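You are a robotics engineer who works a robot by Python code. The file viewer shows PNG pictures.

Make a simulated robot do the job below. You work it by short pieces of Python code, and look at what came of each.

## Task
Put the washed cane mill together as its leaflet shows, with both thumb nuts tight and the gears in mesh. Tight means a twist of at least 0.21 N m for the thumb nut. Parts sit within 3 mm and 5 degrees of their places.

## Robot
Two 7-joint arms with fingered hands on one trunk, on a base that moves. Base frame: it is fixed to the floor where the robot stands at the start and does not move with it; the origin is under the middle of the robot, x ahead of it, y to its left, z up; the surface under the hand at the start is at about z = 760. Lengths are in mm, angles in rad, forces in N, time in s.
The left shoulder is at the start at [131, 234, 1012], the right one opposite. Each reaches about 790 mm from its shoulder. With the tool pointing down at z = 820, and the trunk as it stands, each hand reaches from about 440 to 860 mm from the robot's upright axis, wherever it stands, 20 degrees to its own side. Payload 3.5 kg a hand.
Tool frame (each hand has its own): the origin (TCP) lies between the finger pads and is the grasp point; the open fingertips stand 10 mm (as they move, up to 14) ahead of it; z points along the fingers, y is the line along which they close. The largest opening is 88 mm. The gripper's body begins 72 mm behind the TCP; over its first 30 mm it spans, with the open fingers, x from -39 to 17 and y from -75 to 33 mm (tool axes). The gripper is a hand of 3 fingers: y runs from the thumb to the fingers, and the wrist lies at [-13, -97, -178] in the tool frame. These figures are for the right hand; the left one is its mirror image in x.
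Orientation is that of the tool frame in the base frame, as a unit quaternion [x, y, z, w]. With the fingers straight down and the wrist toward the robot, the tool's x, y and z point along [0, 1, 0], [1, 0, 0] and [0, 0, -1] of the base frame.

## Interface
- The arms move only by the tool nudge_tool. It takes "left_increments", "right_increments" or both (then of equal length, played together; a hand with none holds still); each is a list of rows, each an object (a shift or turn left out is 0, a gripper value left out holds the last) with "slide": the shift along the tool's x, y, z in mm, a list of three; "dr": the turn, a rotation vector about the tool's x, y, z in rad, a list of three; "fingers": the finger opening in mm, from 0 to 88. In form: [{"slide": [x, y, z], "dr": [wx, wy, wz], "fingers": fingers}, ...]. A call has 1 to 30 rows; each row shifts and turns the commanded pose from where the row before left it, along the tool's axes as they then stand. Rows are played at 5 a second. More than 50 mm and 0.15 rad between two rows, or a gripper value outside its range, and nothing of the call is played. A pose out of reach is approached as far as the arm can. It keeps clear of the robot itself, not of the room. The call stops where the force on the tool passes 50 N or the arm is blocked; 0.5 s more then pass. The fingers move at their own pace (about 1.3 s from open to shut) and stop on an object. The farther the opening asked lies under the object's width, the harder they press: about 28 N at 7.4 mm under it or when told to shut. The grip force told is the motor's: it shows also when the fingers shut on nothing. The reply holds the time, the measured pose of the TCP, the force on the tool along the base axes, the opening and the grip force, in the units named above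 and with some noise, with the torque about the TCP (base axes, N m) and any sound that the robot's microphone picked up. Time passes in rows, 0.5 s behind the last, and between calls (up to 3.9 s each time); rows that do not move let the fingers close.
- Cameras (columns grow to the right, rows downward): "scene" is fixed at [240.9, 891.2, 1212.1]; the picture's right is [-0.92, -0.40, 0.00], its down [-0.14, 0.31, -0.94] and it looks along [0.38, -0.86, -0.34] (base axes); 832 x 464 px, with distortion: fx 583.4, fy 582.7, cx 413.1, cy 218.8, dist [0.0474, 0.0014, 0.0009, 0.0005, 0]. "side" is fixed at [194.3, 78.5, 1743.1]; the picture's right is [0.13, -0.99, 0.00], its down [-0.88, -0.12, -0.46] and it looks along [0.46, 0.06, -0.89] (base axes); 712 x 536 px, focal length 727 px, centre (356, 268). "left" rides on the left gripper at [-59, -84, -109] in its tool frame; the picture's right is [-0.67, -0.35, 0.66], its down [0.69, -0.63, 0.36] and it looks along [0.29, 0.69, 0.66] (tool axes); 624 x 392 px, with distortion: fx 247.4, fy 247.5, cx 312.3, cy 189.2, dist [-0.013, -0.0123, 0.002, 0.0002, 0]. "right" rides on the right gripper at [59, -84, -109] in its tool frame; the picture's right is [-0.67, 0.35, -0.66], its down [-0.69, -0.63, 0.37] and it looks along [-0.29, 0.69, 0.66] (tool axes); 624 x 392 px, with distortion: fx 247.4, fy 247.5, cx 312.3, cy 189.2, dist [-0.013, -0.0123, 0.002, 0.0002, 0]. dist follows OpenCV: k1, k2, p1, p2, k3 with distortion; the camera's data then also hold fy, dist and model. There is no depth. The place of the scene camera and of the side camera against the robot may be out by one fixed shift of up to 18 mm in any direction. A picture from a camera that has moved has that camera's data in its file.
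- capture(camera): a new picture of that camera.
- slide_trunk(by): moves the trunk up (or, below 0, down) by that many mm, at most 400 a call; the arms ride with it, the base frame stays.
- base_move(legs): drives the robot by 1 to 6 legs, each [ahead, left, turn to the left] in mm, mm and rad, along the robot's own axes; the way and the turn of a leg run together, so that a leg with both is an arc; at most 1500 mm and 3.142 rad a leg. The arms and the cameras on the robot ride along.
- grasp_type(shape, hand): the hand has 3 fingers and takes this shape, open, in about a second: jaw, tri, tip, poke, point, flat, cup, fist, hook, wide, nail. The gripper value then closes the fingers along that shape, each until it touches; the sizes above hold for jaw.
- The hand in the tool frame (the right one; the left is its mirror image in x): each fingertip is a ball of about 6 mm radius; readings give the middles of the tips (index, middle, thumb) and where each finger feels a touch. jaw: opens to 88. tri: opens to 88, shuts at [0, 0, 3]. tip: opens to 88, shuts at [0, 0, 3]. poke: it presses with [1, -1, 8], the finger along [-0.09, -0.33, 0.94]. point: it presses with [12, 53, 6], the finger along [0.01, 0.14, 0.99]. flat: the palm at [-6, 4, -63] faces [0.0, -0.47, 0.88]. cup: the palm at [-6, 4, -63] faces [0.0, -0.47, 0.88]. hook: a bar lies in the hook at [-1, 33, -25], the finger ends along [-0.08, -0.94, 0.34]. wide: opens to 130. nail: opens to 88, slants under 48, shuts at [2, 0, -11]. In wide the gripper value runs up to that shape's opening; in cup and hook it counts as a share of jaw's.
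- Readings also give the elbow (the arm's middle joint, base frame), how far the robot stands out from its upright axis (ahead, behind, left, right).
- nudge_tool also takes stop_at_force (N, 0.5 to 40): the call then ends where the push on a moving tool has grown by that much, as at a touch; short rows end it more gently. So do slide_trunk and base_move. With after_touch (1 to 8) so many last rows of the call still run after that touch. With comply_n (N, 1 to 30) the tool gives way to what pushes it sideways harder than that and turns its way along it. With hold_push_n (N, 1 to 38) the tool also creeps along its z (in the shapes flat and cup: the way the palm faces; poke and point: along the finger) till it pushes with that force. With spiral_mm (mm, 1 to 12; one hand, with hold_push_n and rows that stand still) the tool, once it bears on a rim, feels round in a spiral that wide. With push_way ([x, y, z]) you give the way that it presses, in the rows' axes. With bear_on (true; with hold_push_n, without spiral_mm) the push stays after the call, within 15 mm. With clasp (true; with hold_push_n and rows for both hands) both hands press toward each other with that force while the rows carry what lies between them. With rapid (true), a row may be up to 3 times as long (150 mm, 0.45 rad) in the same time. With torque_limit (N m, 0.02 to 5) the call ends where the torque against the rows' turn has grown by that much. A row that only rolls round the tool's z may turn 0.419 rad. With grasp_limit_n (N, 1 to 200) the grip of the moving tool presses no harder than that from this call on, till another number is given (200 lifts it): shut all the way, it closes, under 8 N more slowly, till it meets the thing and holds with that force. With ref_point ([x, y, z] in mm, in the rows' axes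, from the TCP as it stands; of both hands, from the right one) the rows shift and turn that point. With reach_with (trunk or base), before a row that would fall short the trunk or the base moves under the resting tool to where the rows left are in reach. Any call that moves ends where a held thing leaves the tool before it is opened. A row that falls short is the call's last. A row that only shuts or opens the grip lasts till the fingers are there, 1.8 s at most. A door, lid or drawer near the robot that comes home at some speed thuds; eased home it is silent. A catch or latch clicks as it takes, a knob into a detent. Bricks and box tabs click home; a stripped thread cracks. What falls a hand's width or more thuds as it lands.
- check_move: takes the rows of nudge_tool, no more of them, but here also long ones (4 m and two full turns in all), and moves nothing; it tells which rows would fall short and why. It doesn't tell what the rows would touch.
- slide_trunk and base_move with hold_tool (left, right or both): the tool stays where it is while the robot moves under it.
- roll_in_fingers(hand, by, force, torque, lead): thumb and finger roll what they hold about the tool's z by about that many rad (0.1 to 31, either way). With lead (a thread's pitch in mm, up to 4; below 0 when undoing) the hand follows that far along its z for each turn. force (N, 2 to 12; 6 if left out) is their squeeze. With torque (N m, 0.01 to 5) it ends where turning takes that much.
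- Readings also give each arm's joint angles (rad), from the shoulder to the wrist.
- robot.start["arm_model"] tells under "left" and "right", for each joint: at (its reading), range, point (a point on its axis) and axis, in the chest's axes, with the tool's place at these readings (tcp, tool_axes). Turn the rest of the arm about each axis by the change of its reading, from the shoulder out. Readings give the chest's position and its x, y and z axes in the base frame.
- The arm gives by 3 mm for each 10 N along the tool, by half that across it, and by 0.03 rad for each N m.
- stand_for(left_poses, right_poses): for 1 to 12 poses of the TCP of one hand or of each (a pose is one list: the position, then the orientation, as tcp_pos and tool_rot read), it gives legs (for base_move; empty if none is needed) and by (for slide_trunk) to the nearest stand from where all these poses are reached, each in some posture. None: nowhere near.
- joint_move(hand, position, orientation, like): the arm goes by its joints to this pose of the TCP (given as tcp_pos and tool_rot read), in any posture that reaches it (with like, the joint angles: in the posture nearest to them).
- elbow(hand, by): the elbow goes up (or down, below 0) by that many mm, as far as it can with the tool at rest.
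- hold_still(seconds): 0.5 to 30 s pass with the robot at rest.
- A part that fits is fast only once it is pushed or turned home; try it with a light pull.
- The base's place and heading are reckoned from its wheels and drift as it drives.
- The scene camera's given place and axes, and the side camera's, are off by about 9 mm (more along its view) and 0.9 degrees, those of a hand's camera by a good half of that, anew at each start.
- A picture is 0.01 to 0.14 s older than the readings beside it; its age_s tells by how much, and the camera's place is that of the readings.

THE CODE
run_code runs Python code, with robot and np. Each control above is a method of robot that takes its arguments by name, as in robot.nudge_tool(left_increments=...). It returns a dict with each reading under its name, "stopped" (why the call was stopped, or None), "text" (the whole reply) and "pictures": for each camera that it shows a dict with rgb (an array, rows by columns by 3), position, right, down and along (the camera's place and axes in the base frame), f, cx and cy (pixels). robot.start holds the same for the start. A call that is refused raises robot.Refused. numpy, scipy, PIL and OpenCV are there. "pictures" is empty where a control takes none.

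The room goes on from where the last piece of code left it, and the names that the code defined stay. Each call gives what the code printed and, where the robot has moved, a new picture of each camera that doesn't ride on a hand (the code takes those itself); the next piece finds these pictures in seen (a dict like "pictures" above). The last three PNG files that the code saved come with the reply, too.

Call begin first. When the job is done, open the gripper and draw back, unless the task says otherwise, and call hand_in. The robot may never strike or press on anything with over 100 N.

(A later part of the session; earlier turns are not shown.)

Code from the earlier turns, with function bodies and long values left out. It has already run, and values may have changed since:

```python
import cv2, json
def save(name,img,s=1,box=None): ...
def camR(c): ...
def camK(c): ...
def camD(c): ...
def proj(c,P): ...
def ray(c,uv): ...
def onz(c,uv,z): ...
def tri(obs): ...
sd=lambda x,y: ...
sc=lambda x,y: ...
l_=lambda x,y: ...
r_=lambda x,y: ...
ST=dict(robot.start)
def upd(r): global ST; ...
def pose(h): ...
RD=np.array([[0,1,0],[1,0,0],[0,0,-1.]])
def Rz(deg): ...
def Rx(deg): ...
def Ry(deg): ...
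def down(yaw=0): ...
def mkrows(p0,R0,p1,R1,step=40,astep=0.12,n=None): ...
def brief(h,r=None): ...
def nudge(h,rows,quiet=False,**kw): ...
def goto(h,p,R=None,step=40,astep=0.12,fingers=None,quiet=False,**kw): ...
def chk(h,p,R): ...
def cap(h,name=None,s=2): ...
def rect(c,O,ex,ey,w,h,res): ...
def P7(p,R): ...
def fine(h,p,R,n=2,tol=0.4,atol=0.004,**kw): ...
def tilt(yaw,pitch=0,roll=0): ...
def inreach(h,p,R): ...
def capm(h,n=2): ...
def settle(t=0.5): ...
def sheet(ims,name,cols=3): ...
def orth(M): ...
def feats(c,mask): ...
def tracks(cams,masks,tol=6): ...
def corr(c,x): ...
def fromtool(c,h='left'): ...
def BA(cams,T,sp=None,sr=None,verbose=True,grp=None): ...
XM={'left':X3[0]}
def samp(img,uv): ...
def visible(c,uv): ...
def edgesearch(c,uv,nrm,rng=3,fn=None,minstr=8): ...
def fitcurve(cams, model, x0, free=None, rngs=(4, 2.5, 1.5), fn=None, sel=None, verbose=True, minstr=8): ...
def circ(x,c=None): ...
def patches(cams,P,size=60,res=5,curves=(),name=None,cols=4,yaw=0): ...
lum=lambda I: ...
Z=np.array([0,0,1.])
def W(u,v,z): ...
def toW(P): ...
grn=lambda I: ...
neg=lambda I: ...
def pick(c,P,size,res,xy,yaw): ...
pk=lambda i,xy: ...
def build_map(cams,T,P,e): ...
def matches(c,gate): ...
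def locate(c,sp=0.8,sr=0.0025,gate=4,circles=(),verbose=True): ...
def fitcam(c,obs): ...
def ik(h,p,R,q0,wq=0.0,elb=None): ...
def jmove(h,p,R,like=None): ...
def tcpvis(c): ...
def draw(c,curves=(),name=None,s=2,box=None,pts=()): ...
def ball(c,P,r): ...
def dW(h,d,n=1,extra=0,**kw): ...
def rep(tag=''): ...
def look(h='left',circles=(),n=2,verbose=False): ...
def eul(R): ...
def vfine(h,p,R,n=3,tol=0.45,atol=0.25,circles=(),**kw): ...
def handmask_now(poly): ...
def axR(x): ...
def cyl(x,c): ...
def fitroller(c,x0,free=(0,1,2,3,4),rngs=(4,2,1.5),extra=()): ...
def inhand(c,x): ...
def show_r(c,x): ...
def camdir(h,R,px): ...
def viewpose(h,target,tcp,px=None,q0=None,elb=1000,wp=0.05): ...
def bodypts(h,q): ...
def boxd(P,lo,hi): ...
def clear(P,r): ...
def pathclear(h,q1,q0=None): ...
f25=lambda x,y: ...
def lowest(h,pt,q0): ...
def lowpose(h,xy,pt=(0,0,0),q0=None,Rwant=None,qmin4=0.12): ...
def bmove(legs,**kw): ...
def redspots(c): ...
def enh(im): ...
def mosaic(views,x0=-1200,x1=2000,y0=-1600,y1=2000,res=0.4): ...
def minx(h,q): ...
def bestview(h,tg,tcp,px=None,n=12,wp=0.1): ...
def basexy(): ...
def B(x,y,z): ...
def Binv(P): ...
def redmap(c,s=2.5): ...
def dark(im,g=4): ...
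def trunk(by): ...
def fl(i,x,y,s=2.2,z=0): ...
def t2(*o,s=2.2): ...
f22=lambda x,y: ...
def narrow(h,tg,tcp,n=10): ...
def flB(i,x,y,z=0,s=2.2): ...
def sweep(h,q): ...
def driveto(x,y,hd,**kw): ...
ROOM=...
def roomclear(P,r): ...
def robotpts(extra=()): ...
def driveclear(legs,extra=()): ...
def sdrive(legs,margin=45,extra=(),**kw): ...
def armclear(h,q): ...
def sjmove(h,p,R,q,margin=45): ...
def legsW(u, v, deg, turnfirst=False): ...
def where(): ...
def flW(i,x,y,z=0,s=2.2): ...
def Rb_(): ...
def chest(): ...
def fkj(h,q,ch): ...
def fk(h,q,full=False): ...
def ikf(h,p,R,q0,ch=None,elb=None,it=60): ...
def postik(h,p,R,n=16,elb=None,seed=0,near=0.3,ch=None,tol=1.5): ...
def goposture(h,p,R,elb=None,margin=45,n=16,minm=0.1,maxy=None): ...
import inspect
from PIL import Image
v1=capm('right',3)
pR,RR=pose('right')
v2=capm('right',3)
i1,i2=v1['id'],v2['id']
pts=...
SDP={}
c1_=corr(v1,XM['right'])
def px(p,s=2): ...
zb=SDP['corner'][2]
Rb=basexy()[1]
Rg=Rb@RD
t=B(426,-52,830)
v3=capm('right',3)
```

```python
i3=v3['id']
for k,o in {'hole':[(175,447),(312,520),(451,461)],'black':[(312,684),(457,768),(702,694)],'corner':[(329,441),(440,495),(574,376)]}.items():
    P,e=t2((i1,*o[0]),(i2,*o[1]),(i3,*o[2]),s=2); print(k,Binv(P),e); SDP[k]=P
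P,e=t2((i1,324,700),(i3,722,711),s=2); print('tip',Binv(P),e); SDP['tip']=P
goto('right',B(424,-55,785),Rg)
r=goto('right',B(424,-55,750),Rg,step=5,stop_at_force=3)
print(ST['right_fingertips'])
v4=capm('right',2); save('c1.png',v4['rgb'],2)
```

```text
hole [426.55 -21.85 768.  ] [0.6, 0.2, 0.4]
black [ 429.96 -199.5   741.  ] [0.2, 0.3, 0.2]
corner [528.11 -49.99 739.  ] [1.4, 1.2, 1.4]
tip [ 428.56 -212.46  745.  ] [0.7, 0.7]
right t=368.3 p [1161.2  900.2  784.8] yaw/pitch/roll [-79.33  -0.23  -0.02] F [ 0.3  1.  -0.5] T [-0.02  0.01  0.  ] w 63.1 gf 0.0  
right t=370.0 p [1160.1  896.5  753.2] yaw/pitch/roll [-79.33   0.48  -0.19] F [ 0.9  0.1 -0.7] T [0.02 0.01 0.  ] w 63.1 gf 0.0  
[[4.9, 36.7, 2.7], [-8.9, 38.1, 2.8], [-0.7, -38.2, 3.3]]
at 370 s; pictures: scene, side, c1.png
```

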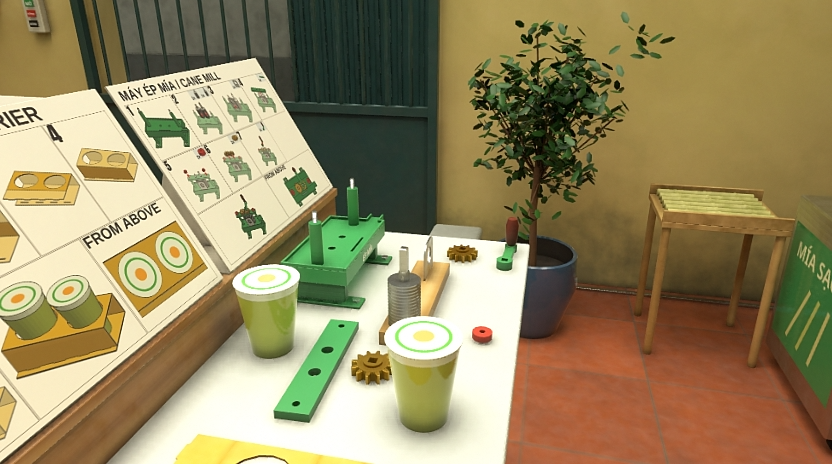

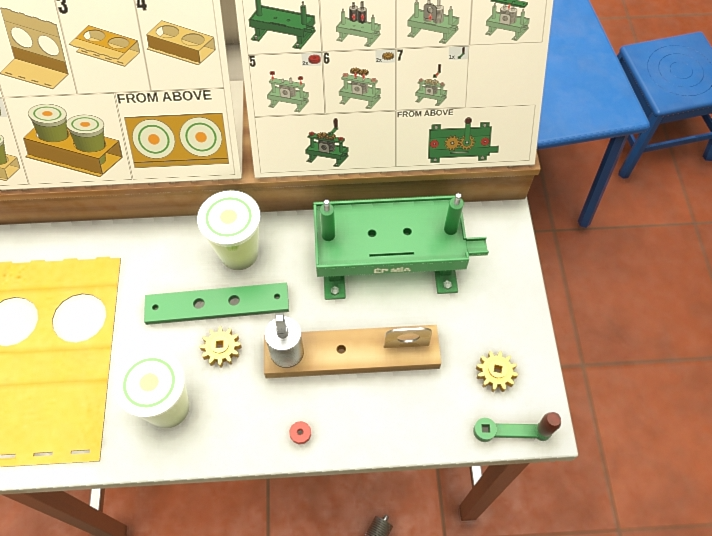

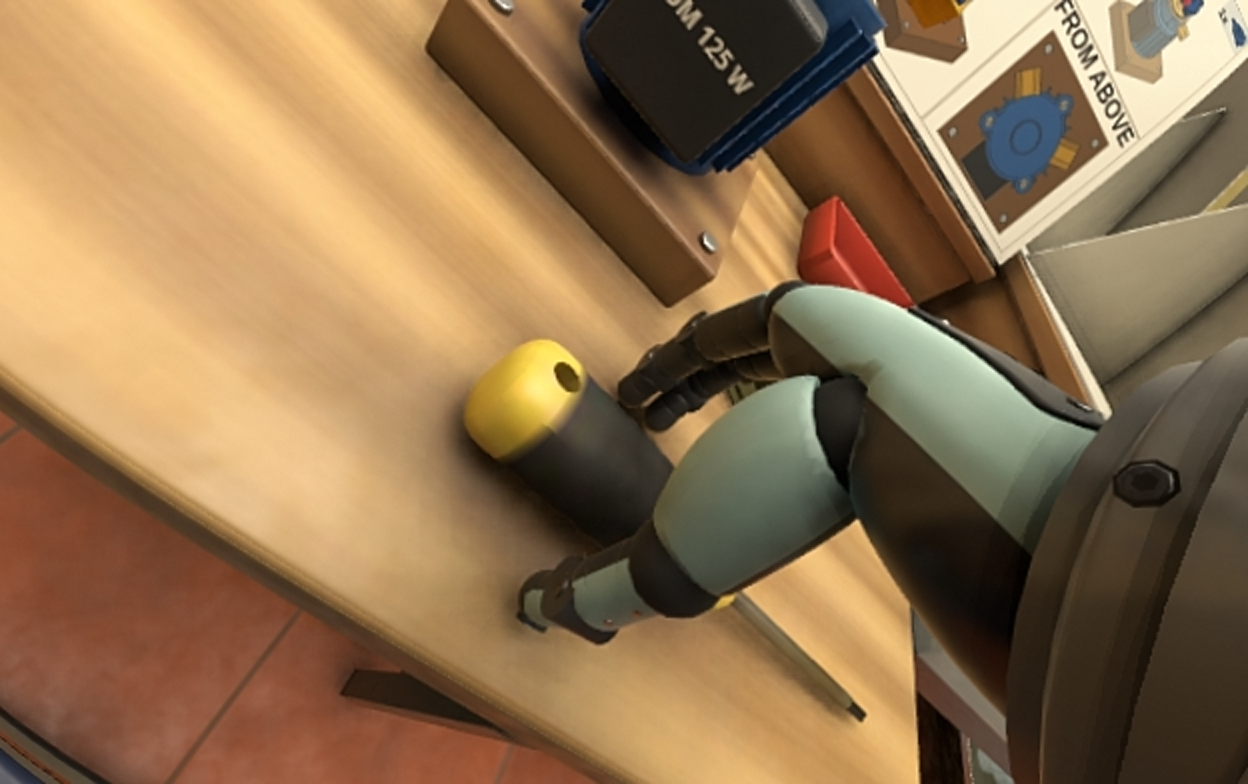

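```python
r=nudge('right',[{'fingers':0},{},{},{}],grasp_limit_n=8); print(ST['right_fingertips'],r['text'][-900:])
SDgrip=pose('right')
v5=capm('right',2)
r=dW('right',(0,0,5),n=5,extra=3,stop_at_force=3)
v6=capm('right',2)
sheet([v5['rgb'],v6['rgb']],'c1.png',2)
```

```text
right t=372.6 p [1159.8  896.5  753.4] yaw/pitch/roll [-79.33   0.48  -0.19] F [-0.6 -0.1  0.9] T [-0.01  0.    0.01] w 26.5 gf 8.1  
[[6.4, 16.5, 2.6], [-9.3, 17.8, 2.7], [-1.1, -21.9, 2.5]]  -2.529]
left_elbow: [1422.2, 1044.4, 1404.5]
right_tcp_pos: [1159.8, 896.5, 753.4]
right_tool_rot: [0.996, 0.093, -0.002, -0.004]
right_ft_force: [-0.6, -0.1, 0.9]
right_mean force: [-0.02, -0.14, 0.13]
right_torque: [-0.01, 0.0, 0.01]
right_grip_width: 26.5
right_finger_force: 8.1
right_shape: jaw
right_fingertips: [[6.4, 16.5, 2.6], [-9.3, 17.8, 2.7], [-1.1, -21.9, 2.5]]
right_touch: [[4.9, 12.7, 1.9], [-8.3, 12.9, 2.3], [0.4, -18.4, 0.1]]
right_joint angles: [0.349, 0.115, -0.833, 1.105, 0.019, -1.005, 1.358]
right_elbow: [916.2, 1147.8, 1049.9]
right joints allow a turn about the tool's z of: [0.524, -0.873]
trunk travel left (down, up): [-400.0, 55.0]
robot x, y, heading: [1137.1, 1325.3, -1.386]
stands out: [475.0, 260.0, 303.0, 324.0]
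chest position: [1130.4, 1349.3, 1326.0]
chest axes: [[0.1867, -0.9824, -0.0111], [0.9824, 0.1867, 0.0], [0.0021, -0.0109, 0.9999]]
stops so far: 1
right t=374.4 p [1159.7  896.5  757.5] yaw/pitch/roll [-79.33   0.48  -0.19] F [-0.5 -0.7 -0.5] T [ 0.03 -0.02 -0.02] w 26.7 gf 8.0
at 374 s; pictures: scene, side, c1.png
```

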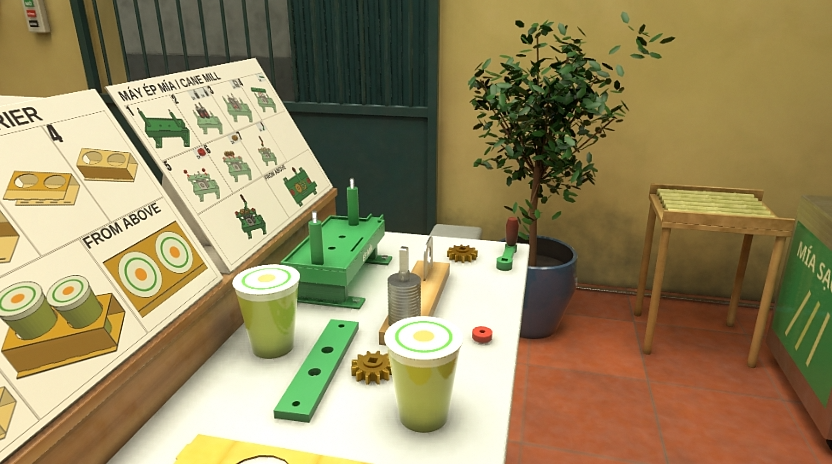

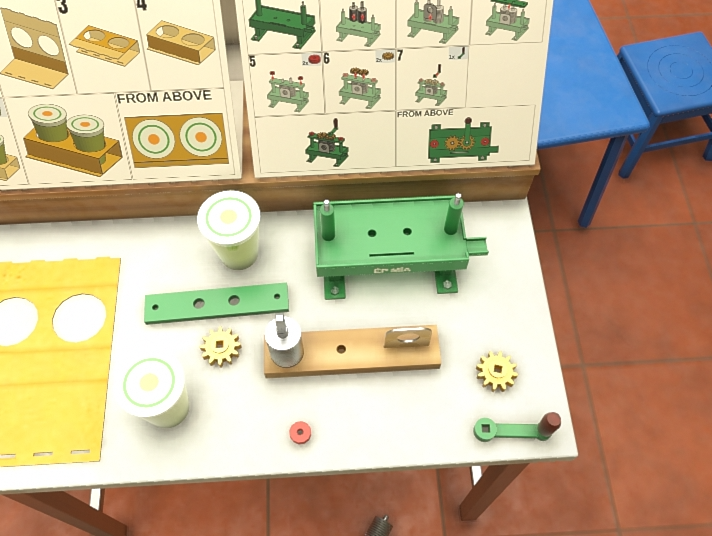

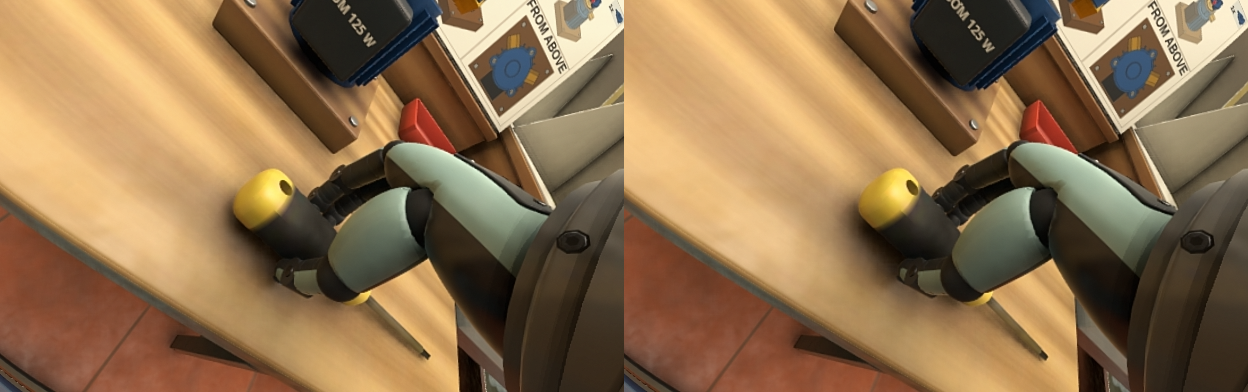

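```python
r=dW('right',(0,0,8),n=2,extra=4)
r=upd(robot.hold_still(seconds=3)); print([ln for ln in r['text'].split('\n') if 'right' in ln and ('force' in ln or 'torque' in ln or 'touch' in ln)])
v7=capm('right',2)
r=dW('right',(0,0,-12),n=6,extra=2,stop_at_force=2)
r=nudge('right',[{'fingers':56},{},{}])
v8=capm('right',2)
goto('right',pose('right')[0]+[0,0,70])
sheet([v4['rgb'],v7['rgb'],v8['rgb']],'c1.png',3)
Rb=basexy()[1]
def Rsd(phi):
    f=np.radians(phi); right=Rb@[0,-1,0]; dn=-Z
    z=np.cos(f)*right+np.sin(f)*dn; x=-np.sin(f)*right+np.cos(f)*dn; return np.c_[x,np.cross(z,x),z]
print(Rsd(90).round(2),Rg.round(2))
for yb in(-35,-135,-235):
    o=postik('right',B(426,yb,754),Rsd(45),n=8); print(yb,[(x[1],round(x[2],2),Binv(x[3])) for x in o[:2]])
```

```text
right t=375.7 p [1160.7  896.2  764.7] yaw/pitch/roll [-79.33   0.48  -0.19] F [-0.6 -0.1 -0.8] T [-0.01 -0.04  0.01] w 26.6 gf 8.2  
['right_ft_force: [-0.2, 0.2, -1.3]', 'right_mean force: [0.04, 0.02, -0.77]', 'right_torque: [0.0, -0.02, 0.0]', 'right_finger_force: 7.6', 'right_touch: [[5.4, 13.2, 3.4], [-8.6, 12.9, 3.1], [-0.2, -19.0, -0.6]]']
right t=380.5 p [1160.   896.2  753.1] yaw/pitch/roll [-79.33   0.48  -0.19] F [ 0.5  0.  -0.7] T [-0.02 -0.03  0.02] w 25.3 gf 8.0  
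right t=382.5 p [1160.   896.2  753.3] yaw/pitch/roll [-79.33   0.48  -0.19] F [ 0.8  0.  -0.2] T [-0.03 -0.02  0.  ] w 56.4 gf 0.1  
right t=383.4 p [1159.7  896.7  824.4] yaw/pitch/roll [-79.22   0.48  -0.19] F [0.1 0.2 0.3] T [ 0.01  0.   -0.01] w 57.0 gf 0.1  
[[ 0.98  0.18 -0.  ]
 [ 0.18 -0.98 -0.  ]
 [-0.    0.   -1.  ]] [[ 0.98  0.18  0.  ]
 [ 0.18 -0.98  0.  ]
 [ 0.    0.   -1.  ]]
-35 []
-135 [(array([ 0.61, -0.09, -1.21,  0.53,  0.08, -1.5 ,  1.58]), np.float64(0.31), array([ 181.88, -170.99, 1082.43])), (array([ 0.53, -0.14, -0.89,  0.52, -0.26, -1.44,  1.47]), np.float64(0.26), array([ 166.7 , -164.54, 1075.14]))]
-235 [(array([ 0.39,  0.18, -0.91,  0.92, -0.17, -1.45,  1.36]), np.float64(0.58), array([ 145.23, -265.  , 1053.59])), (array([ 0.59,  0.28, -1.39,  0.93,  0.28, -1.57,  1.65]), np.float64(0.68), array([ 192.54, -280.65, 1082.39]))]
at 383 s; pictures: scene, side, c1.png
```

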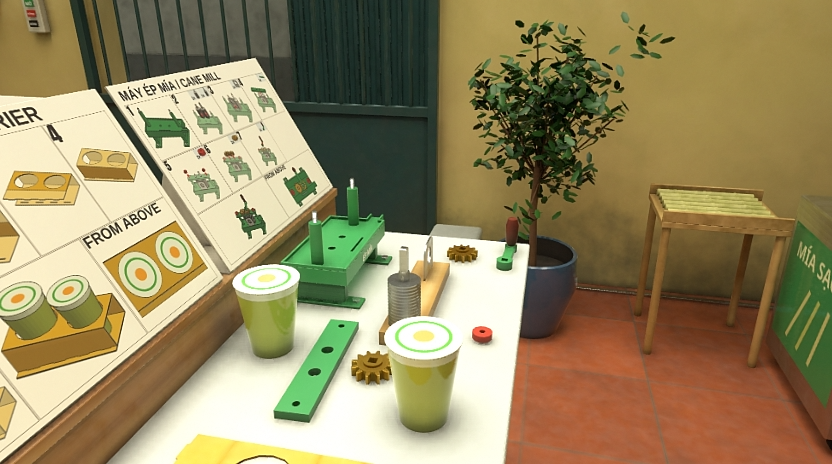

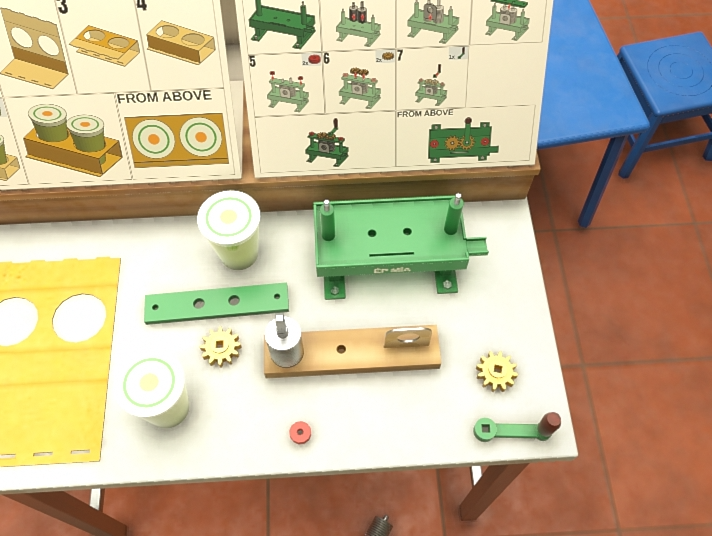

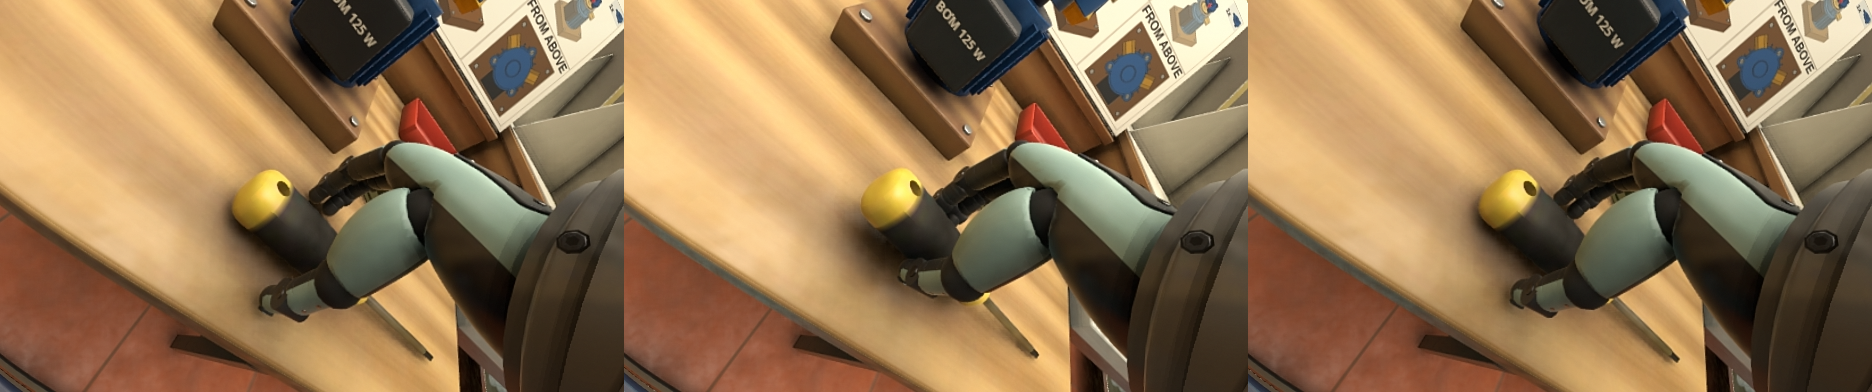

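```python
goto('right',pose('right')[0]+[0,0,30])
sdrive([[0,170,0]],margin=25); where()
t=B(424,-205,850); R45=Rsd(45); Rb=basexy()[1]; Rg=Rb@RD
if inreach('right',t,Rg): goto('right',t,Rg)
w1=capm('right',3)
R45=Rsd(45); t=B(424,-200,810)
if inreach('right',t,R45): goto('right',t,R45)
w2=capm('right',3); w3=capm('left',2)
print(Binv(SDP['hole']),Binv(SDP['tip']))
ims=[draw(corr(w,XM['right']),[[SDP['hole'],SDP['tip'],SDP['corner']]]) for w in(w1,w2)]
Image.fromarray(ims[0]).save('c1.png');Image.fromarray(ims[1]).save('c2.png')
```

```text
right t=384.1 p [1159.9  898.2  852. ] yaw/pitch/roll [-79.33   0.48  -0.19] F [1.  0.1 0.6] T [-0.02 -0.02 -0.01] w 57.0 gf 0.0  
clearance (39, 'benchitems', 0, array([476., -56., 854.]))
base [1298.5, 1355.0, -1.385] stop None [484.0, 259.0, 298.0, 344.0]
base uv [ 775. 1130.] hd -89.7
right t=387.0 p [1178.   899.8  850.5] yaw/pitch/roll [-79.22  -0.1   -0.12] F [-0.1  0.3  0.4] T [0.03 0.01 0.02] w 57.0 gf 0.1  
right t=388.8 p [1180.4  902.5  809.4] yaw/pitch/roll [-79.51  -0.1  -45.26] F [ 0.6 -0.1 -0.4] T [-0.04  0.03 -0.01] w 57.0 gf 0.1  
[ 425.84 -186.17  768.  ] [ 427.66 -376.79  745.  ]
at 389 s; pictures: scene, side, c1.png, c2.png
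```

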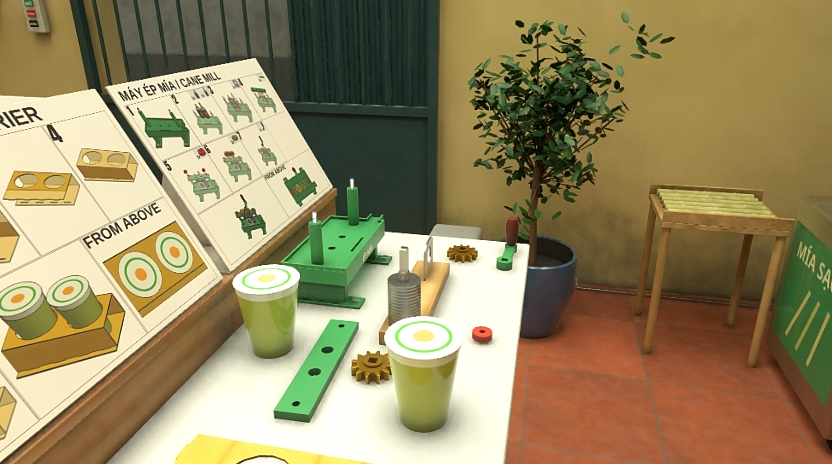

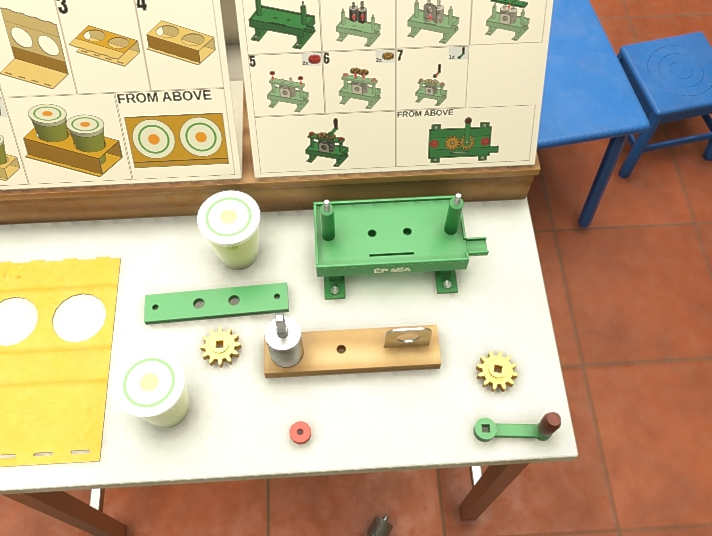

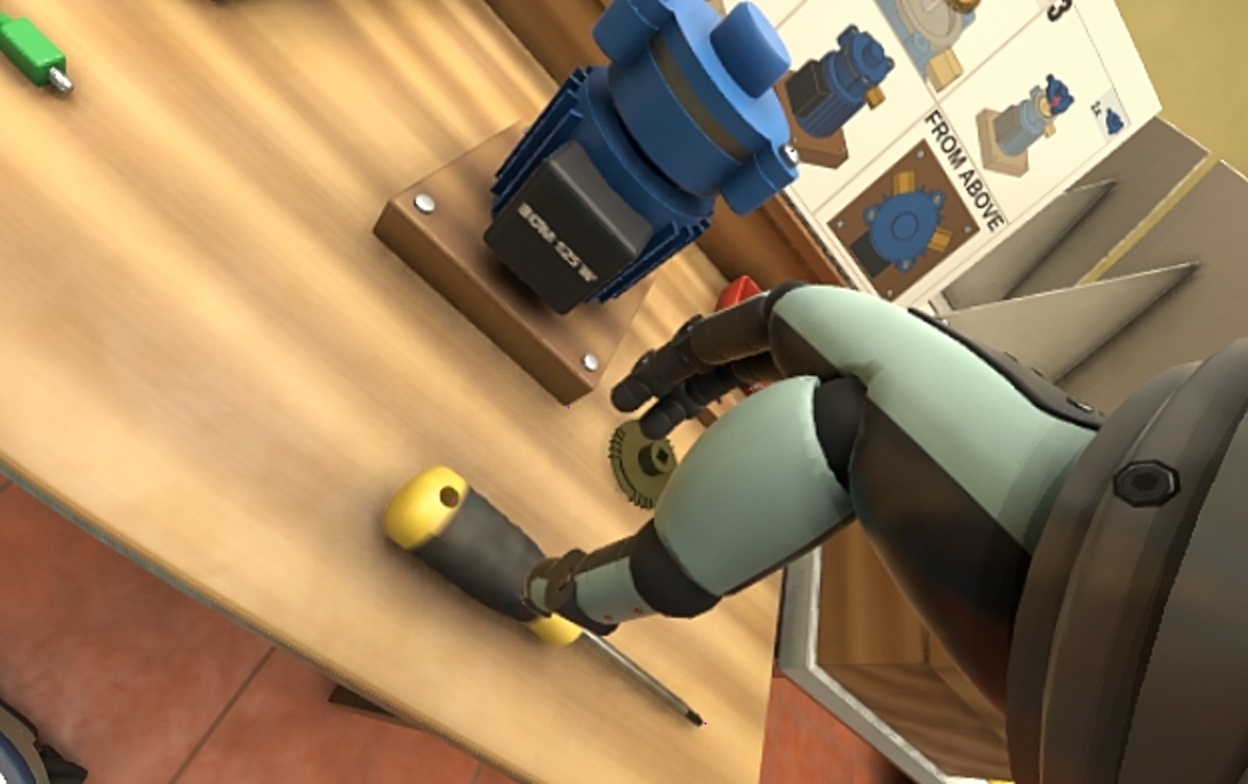

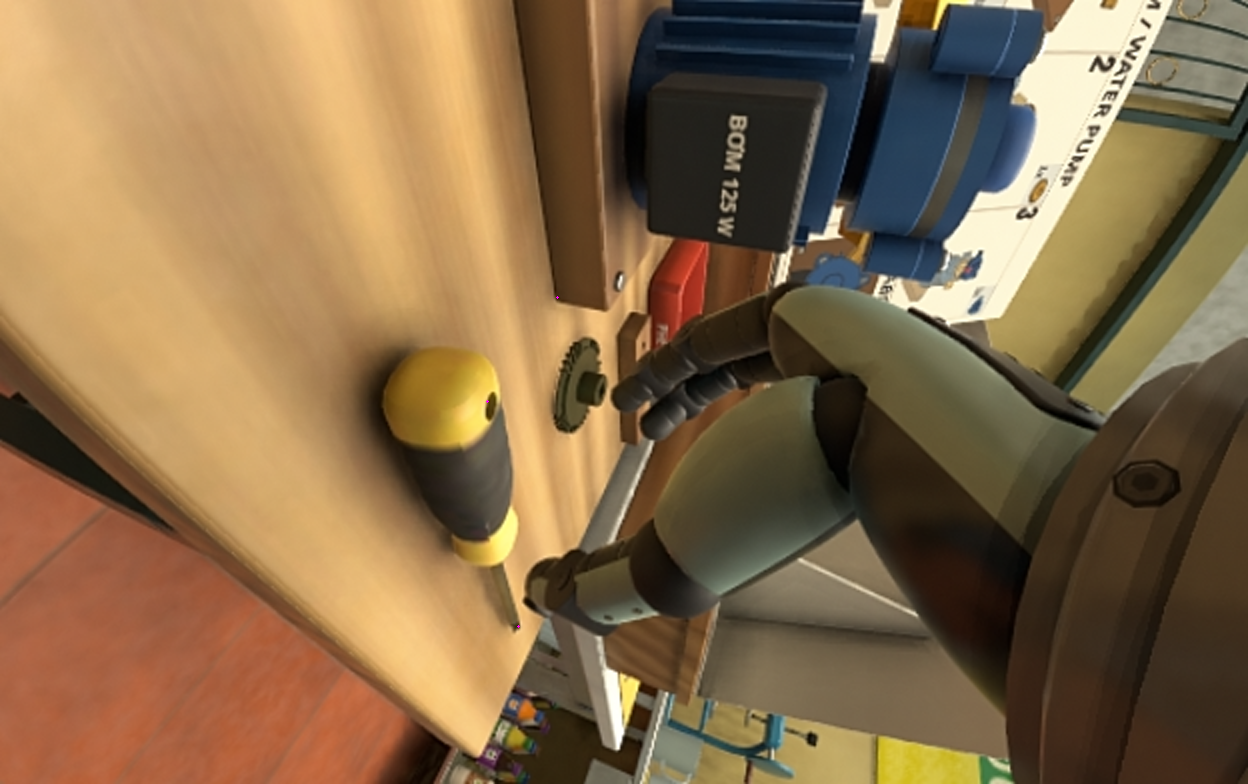

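```python
Ph,e=t2((w1['id'],449,496),(w2['id'],492,404),s=2); print(Binv(Ph),e)
Pt,e=t2((w1['id'],701,724),(w2['id'],517,630),s=2); print(Binv(Pt),e)
hb=Binv(Ph); t=B(hb[0]-1,hb[1]-17,753.5)
print(inreach('right',t,R45))
goto('right',t+[0,0,25],R45,step=15)
r=goto('right',t,R45,step=4,stop_at_force=3)
print(Binv(pose('right')[0]))
w4=capm('right',2); save('c1.png',w4['rgb'],2)
```

```text
[ 423.44 -182.67  772.  ] [0.8, 0.8]
[ 424.46 -372.12  747.  ] [0.6, 0.6]
True
right t=389.8 p [1179.5  903.5  779.5] yaw/pitch/roll [-79.41  -0.08 -45.  ] F [-0.1 -0.1 -0.6] T [-0.02  0.01  0.02] w 57.0 gf 0.2  
right t=391.5 p [1181.6  901.9  753.3] yaw/pitch/roll [-79.41  -0.08 -45.  ] F [ 0.4 -0.4  0.4] T [ 0.02 -0.02  0.03] w 57.0 gf 0.2  
[ 423.65 -198.37  753.3 ]
at 392 s; pictures: scene, side, c1.png
```

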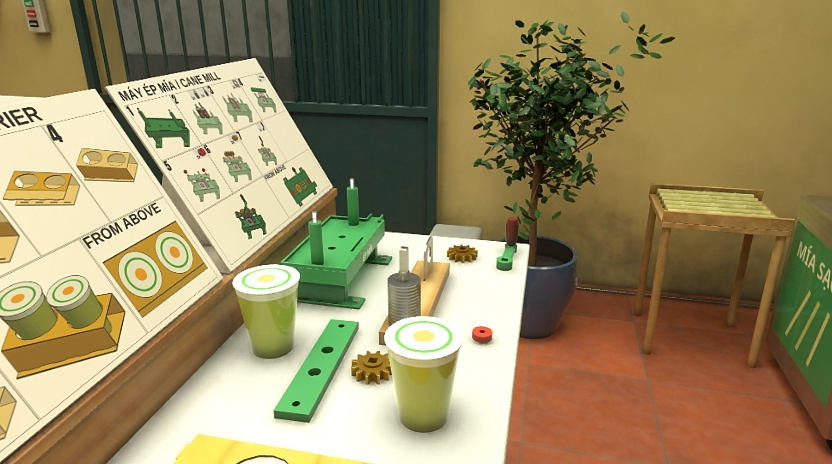

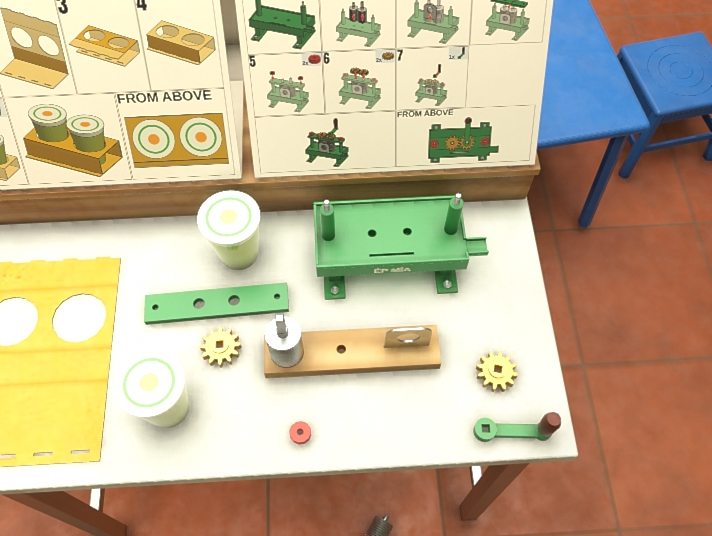

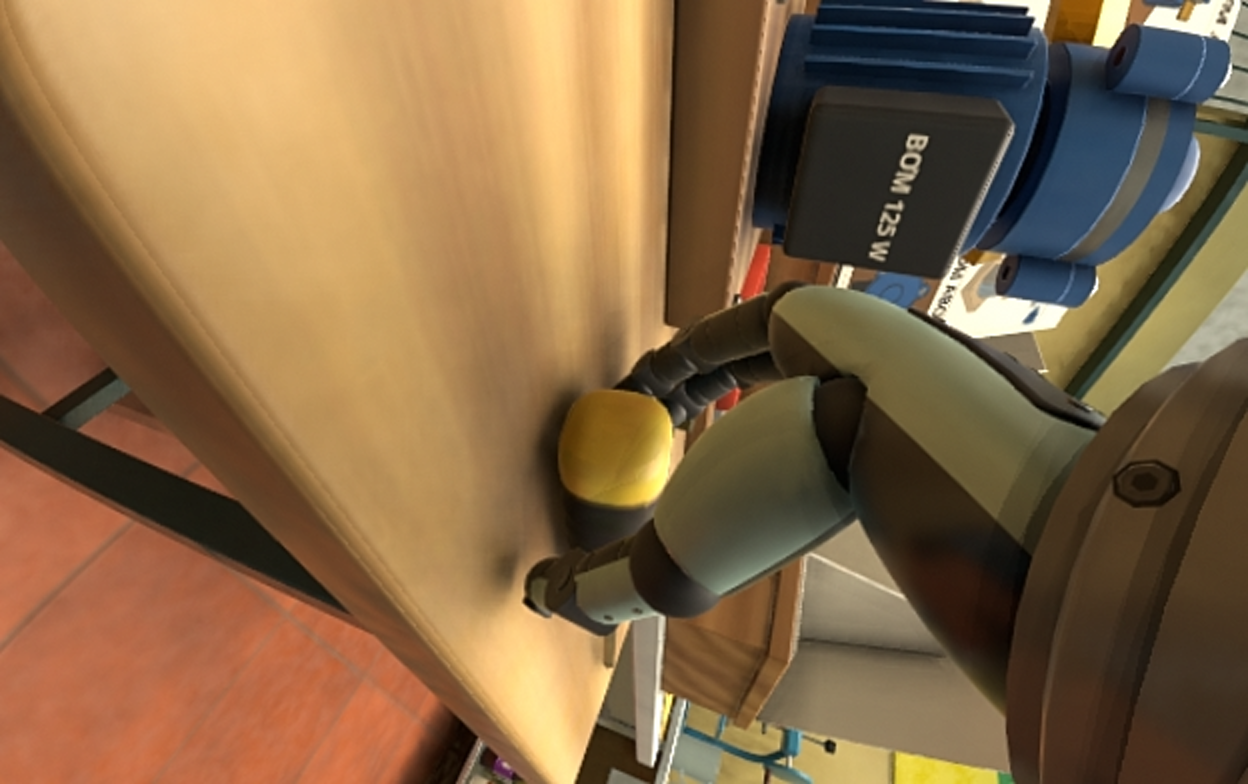

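```python
def tch(h): print('   tips',ST[h+'_fingertips'],'touch',ST.get(h+'_touch'),'meanF',ST.get(h+'_mean force'),'w',ST[h+'_grip_width'],'gf',ST[h+'_finger_force'])
r=nudge('right',[{'fingers':0},{},{},{}],grasp_limit_n=20); tch('right')
SDgrip=(Binv(pose('right')[0]),pose('right'),list(ST['robot x, y, heading']))
w5=capm('right',2)
dW('right',(0,0,12),n=4,extra=3); tch('right')
w6=capm('right',2)
upd(robot.hold_still(seconds=20)); tch('right')
w7=capm('right',2)
sheet([cv2.resize(w['rgb'][150:392,220:420],None,fx=3,fy=3,interpolation=cv2.INTER_CUBIC) for w in(w5,w6,w7)],'c1.png',3)
```

```text
right t=393.7 p [1181.1  901.8  753.3] yaw/pitch/roll [-79.45   0.01 -44.88] F [-0.8  0.1 -0.8] T [0.   0.   0.03] w 25.0 gf 14.2  
   tips [[5.1, 13.8, 2.5], [-8.8, 17.4, 3.0], [0.5, -23.1, 1.9]] touch [[3.5, 10.8, 3.0], [-10.3, 14.2, 3.3], [-0.7, -19.9, -0.4]] meanF [0.06, -0.03, 0.06] w 25.0 gf 14.2
right t=395.2 p [1180.   901.6  763.2] yaw/pitch/roll [-79.45   0.01 -44.88] F [-0.1 -0.1 -0.5] T [-0.04 -0.06  0.06] w 24.0 gf 20.3  
   tips [[3.8, 13.5, 3.2], [-8.6, 17.4, 3.3], [0.5, -23.1, 1.9]] touch [[2.8, 11.2, 2.8], [-9.6, 12.5, 2.8], [-0.7, -19.6, 0.4]] meanF [-0.13, 0.06, -0.26] w 24.0 gf 20.3
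   tips [[6.3, 13.1, 3.0], [-8.6, 17.4, 3.3], [1.1, -22.1, 2.7]] touch [[3.6, 10.1, 2.3], [-9.7, 13.9, 3.1], [0.0, -19.3, -0.8]] meanF [0.04, -0.01, -0.45] w 23.6 gf 20.5
at 415 s; pictures: scene, side, c1.png
```

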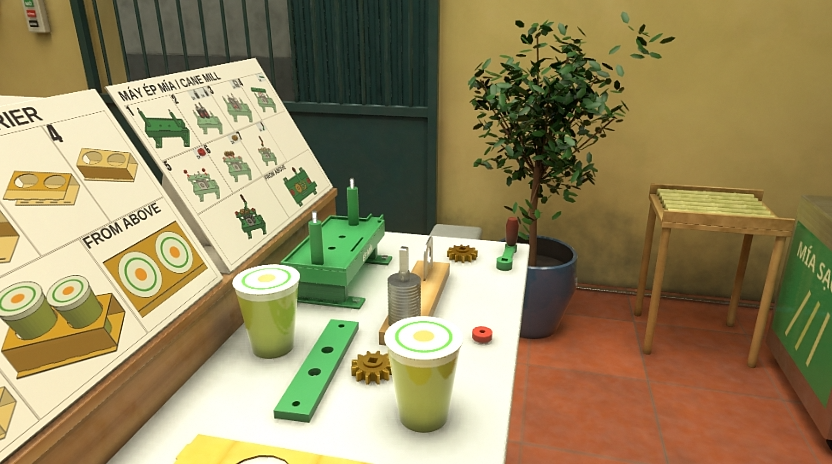

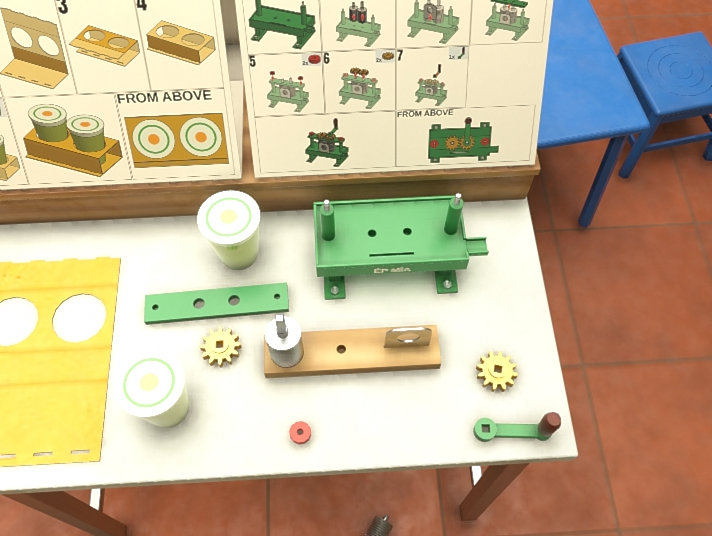

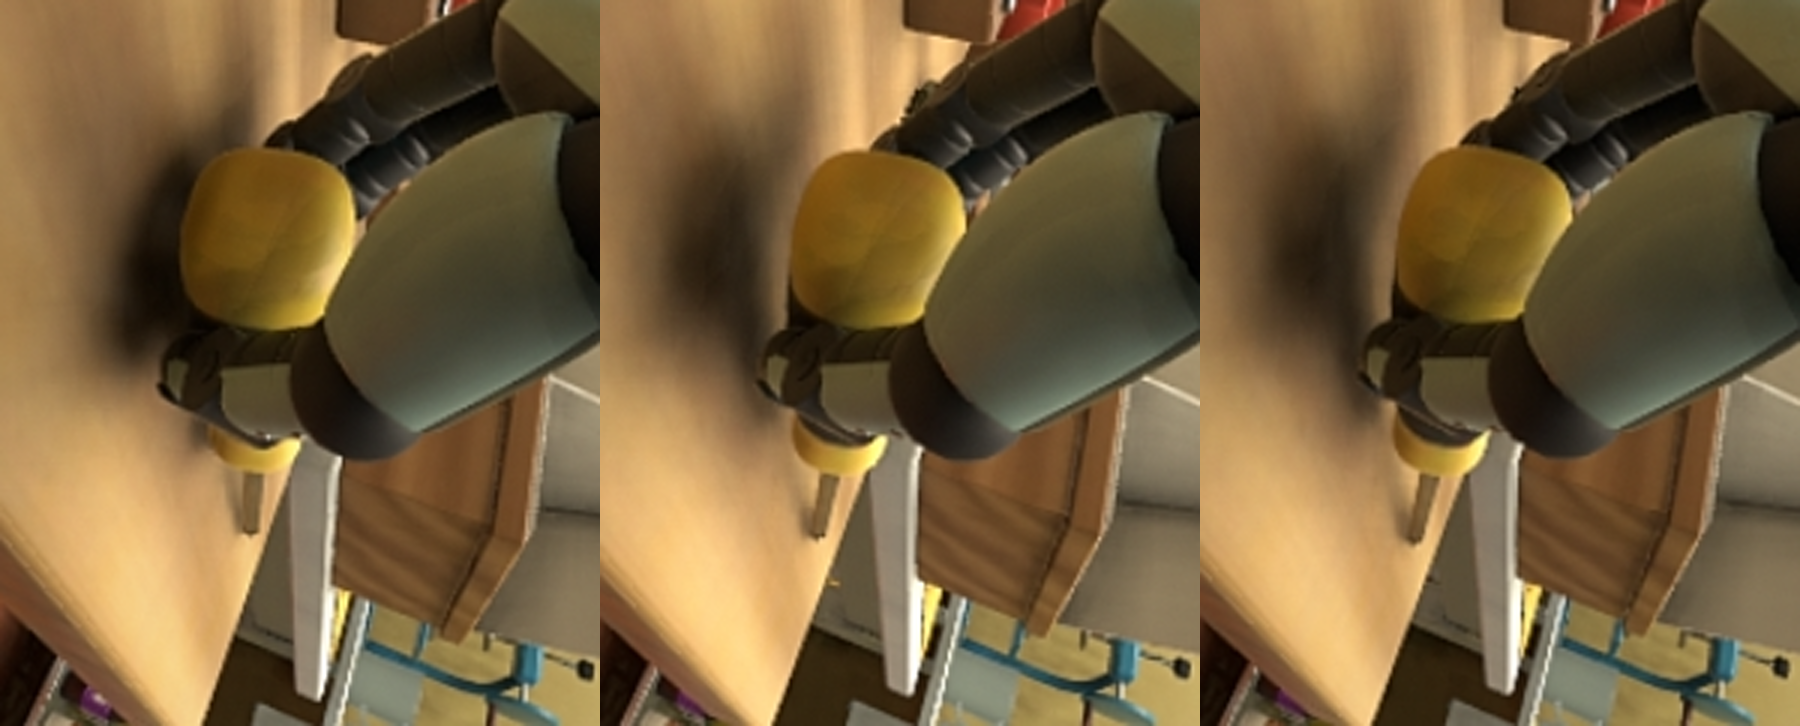

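```python
def mF(h,s=2):
    upd(robot.hold_still(seconds=s)); return np.array(ST[h+'_mean force'])
ims=[]
for k in range(3):
    dW('right',(-4*(k+1),0,22),n=6,extra=1,quiet=True); f=mF('right'); print(k,Binv(pose('right')[0]),f); tch('right')
    w=capm('right',2); ims.append(cv2.resize(w['rgb'][130:392,180:380],None,fx=3,fy=3,interpolation=cv2.INTER_CUBIC))
    if f[2]<-0.7: break
sheet(ims,'c1.png',3)
```

```text
0 [ 423.55 -202.12  786.1 ] [ 0.23  0.08 -0.69]
   tips [[6.3, 13.1, 3.0], [-8.6, 17.4, 3.3], [1.1, -20.4, 1.8]] touch [[3.8, 9.9, 1.2], [-9.6, 13.9, 2.9], [-1.0, -18.5, 0.6]] meanF [0.23, 0.08, -0.69] w 23.7 gf 19.7
1 [ 423.75 -208.67  807.1 ] [-0.1   0.1  -1.05]
   tips [[5.4, 12.5, 3.0], [-9.0, 17.7, 3.5], [0.4, -20.7, 1.2]] touch [[3.4, 8.3, 1.5], [-10.2, 13.4, 3.5], [-2.4, -17.3, 0.0]] meanF [-0.1, 0.1, -1.05] w 21.6 gf 20.1
at 423 s; pictures: scene, side, c1.png
```

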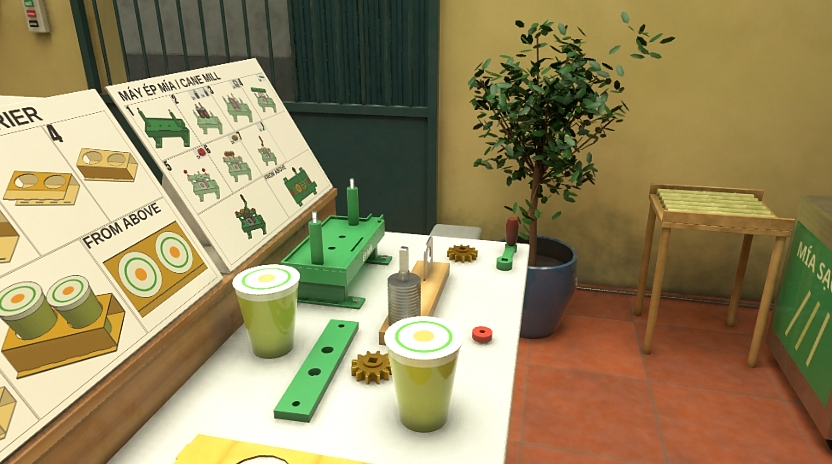

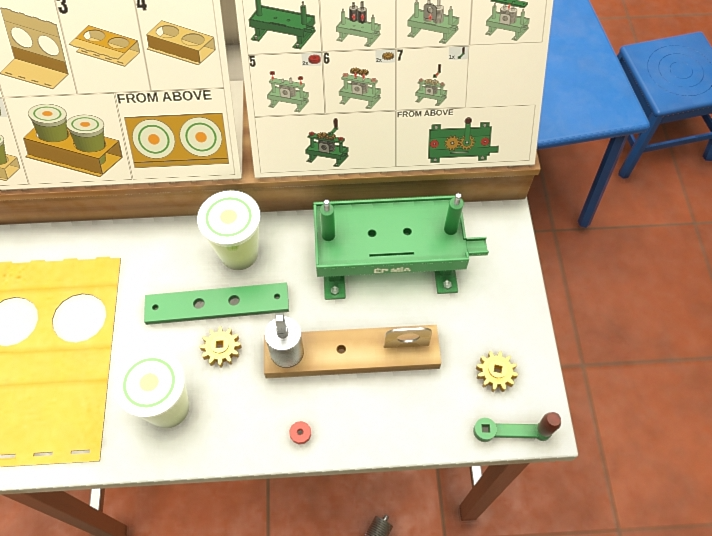

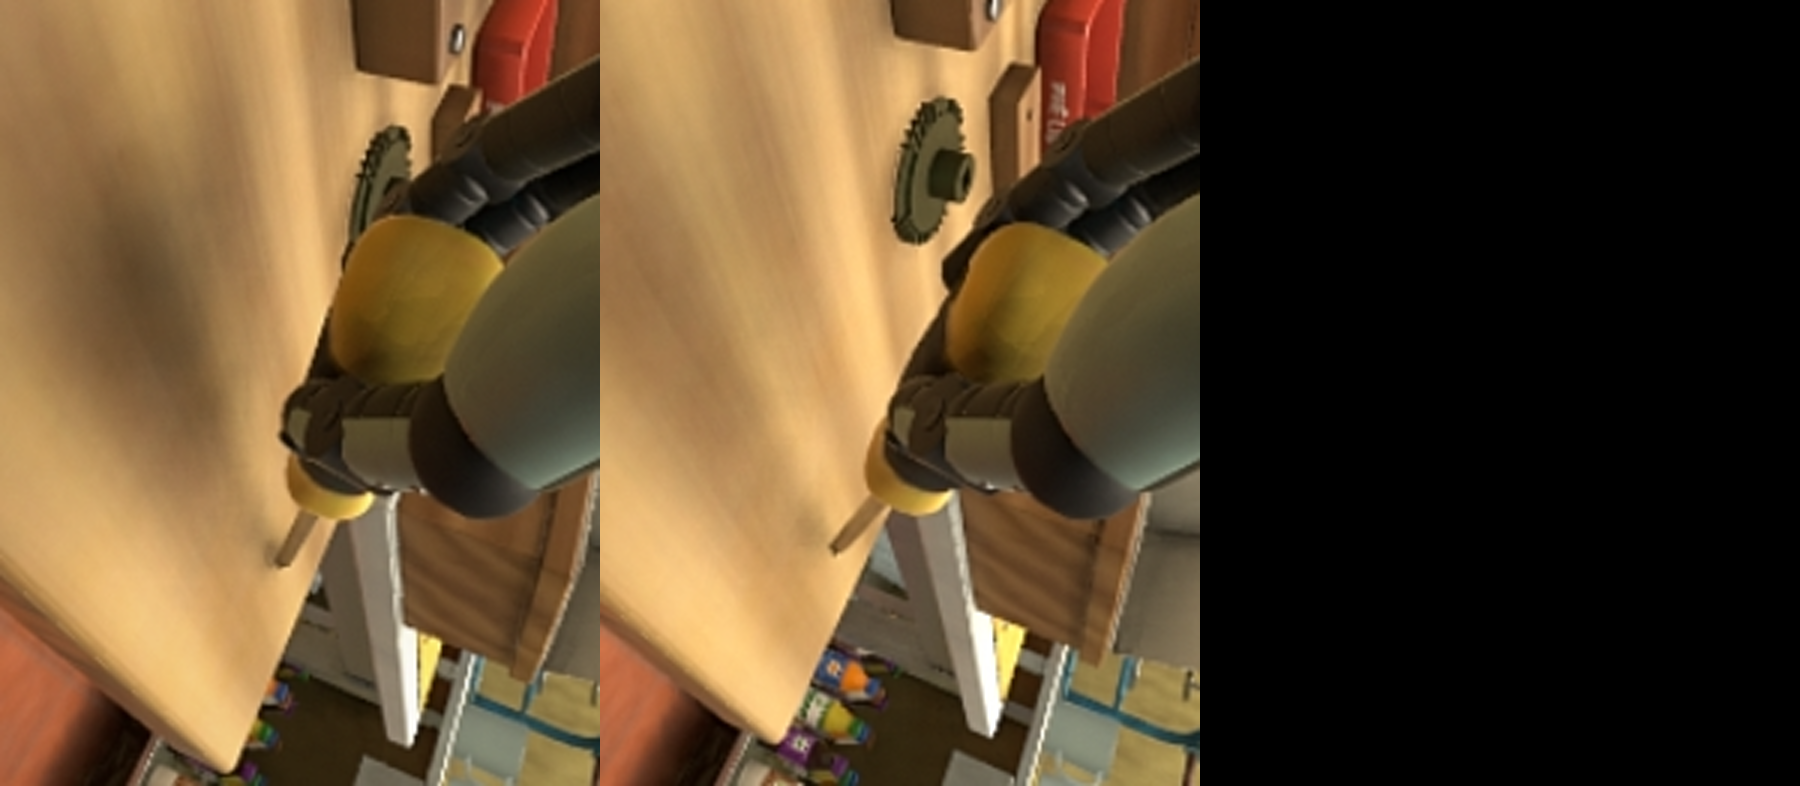

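```python
R30=Rsd(31)
t=B(422,-200,790)
print(inreach('right',t,R30),inreach('right',B(422,-200,752),Rsd(25)))
goto('right',B(422,-201,785),Rsd(37),step=10,astep=0.05); tch('right')
goto('right',B(422,-200,768),R30,step=5,astep=0.04,stop_at_force=3); tch('right')
r=goto('right',B(422,-200,752),R30,step=2,stop_at_force=1.5); print(Binv(pose('right')[0]),mF('right',1)); tch('right')
w=capm('right',2); save('c1.png',w['rgb'],2)
```

```text
NOT [1179.7   903.22  752.  ] right hand would fall short: row 2 (row 2: the arm would meet the robot's body; short by 9.0 mm and 0.052 rad; the last pose is in reach with the trunk moved by -100.0 mm; with reach_with the robot looks for a place from which the rows are in reach)
True False
right t=424.3 p [1178.7  904.3  787.1] yaw/pitch/roll [-79.22   0.24 -52.95] F [ 0.7  0.1 -1.6] T [0.02 0.   0.01] w 21.8 gf 19.6  
   tips [[5.4, 12.5, 3.0], [-9.0, 17.7, 3.5], [0.4, -20.7, 1.2]] touch [[3.2, 8.8, 1.7], [-10.2, 14.1, 2.4], [-1.6, -18.0, 1.7]] meanF [-0.1, 0.1, -1.05] w 21.8 gf 19.6
right t=425.7 p [1180.   901.7  769.2] yaw/pitch/roll [-79.21   0.05 -59.1 ] F [ 0.3 -0.4 -0.4] T [ 0.02 -0.06 -0.01] w 21.8 gf 19.7  
   tips [[5.4, 12.5, 3.0], [-9.0, 17.7, 3.5], [0.4, -20.7, 1.2]] touch [[3.3, 9.1, 1.1], [-9.8, 14.2, 3.2], [-1.2, -18.2, 0.9]] meanF [-0.1, 0.1, -1.05] w 21.8 gf 19.7
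right t=427.9 p [1177.5  904.1  752.2] yaw/pitch/roll [-79.21   0.05 -59.1 ] F [-0.1 -0.6 -1. ] T [ 0.02 -0.04  0.02] w 21.7 gf 20.0  
[ 420.73 -202.    752.2 ] [ 0.08 -0.08 -0.61]
   tips [[3.9, 11.6, 2.8], [-9.8, 16.6, 1.9], [-1.3, -20.8, 1.9]] touch [[2.1, 9.4, 1.7], [-10.3, 12.9, 1.9], [-1.9, -17.7, 0.9]] meanF [0.08, -0.08, -0.61] w 21.7 gf 19.8
at 429 s; pictures: scene, side, c1.png
```

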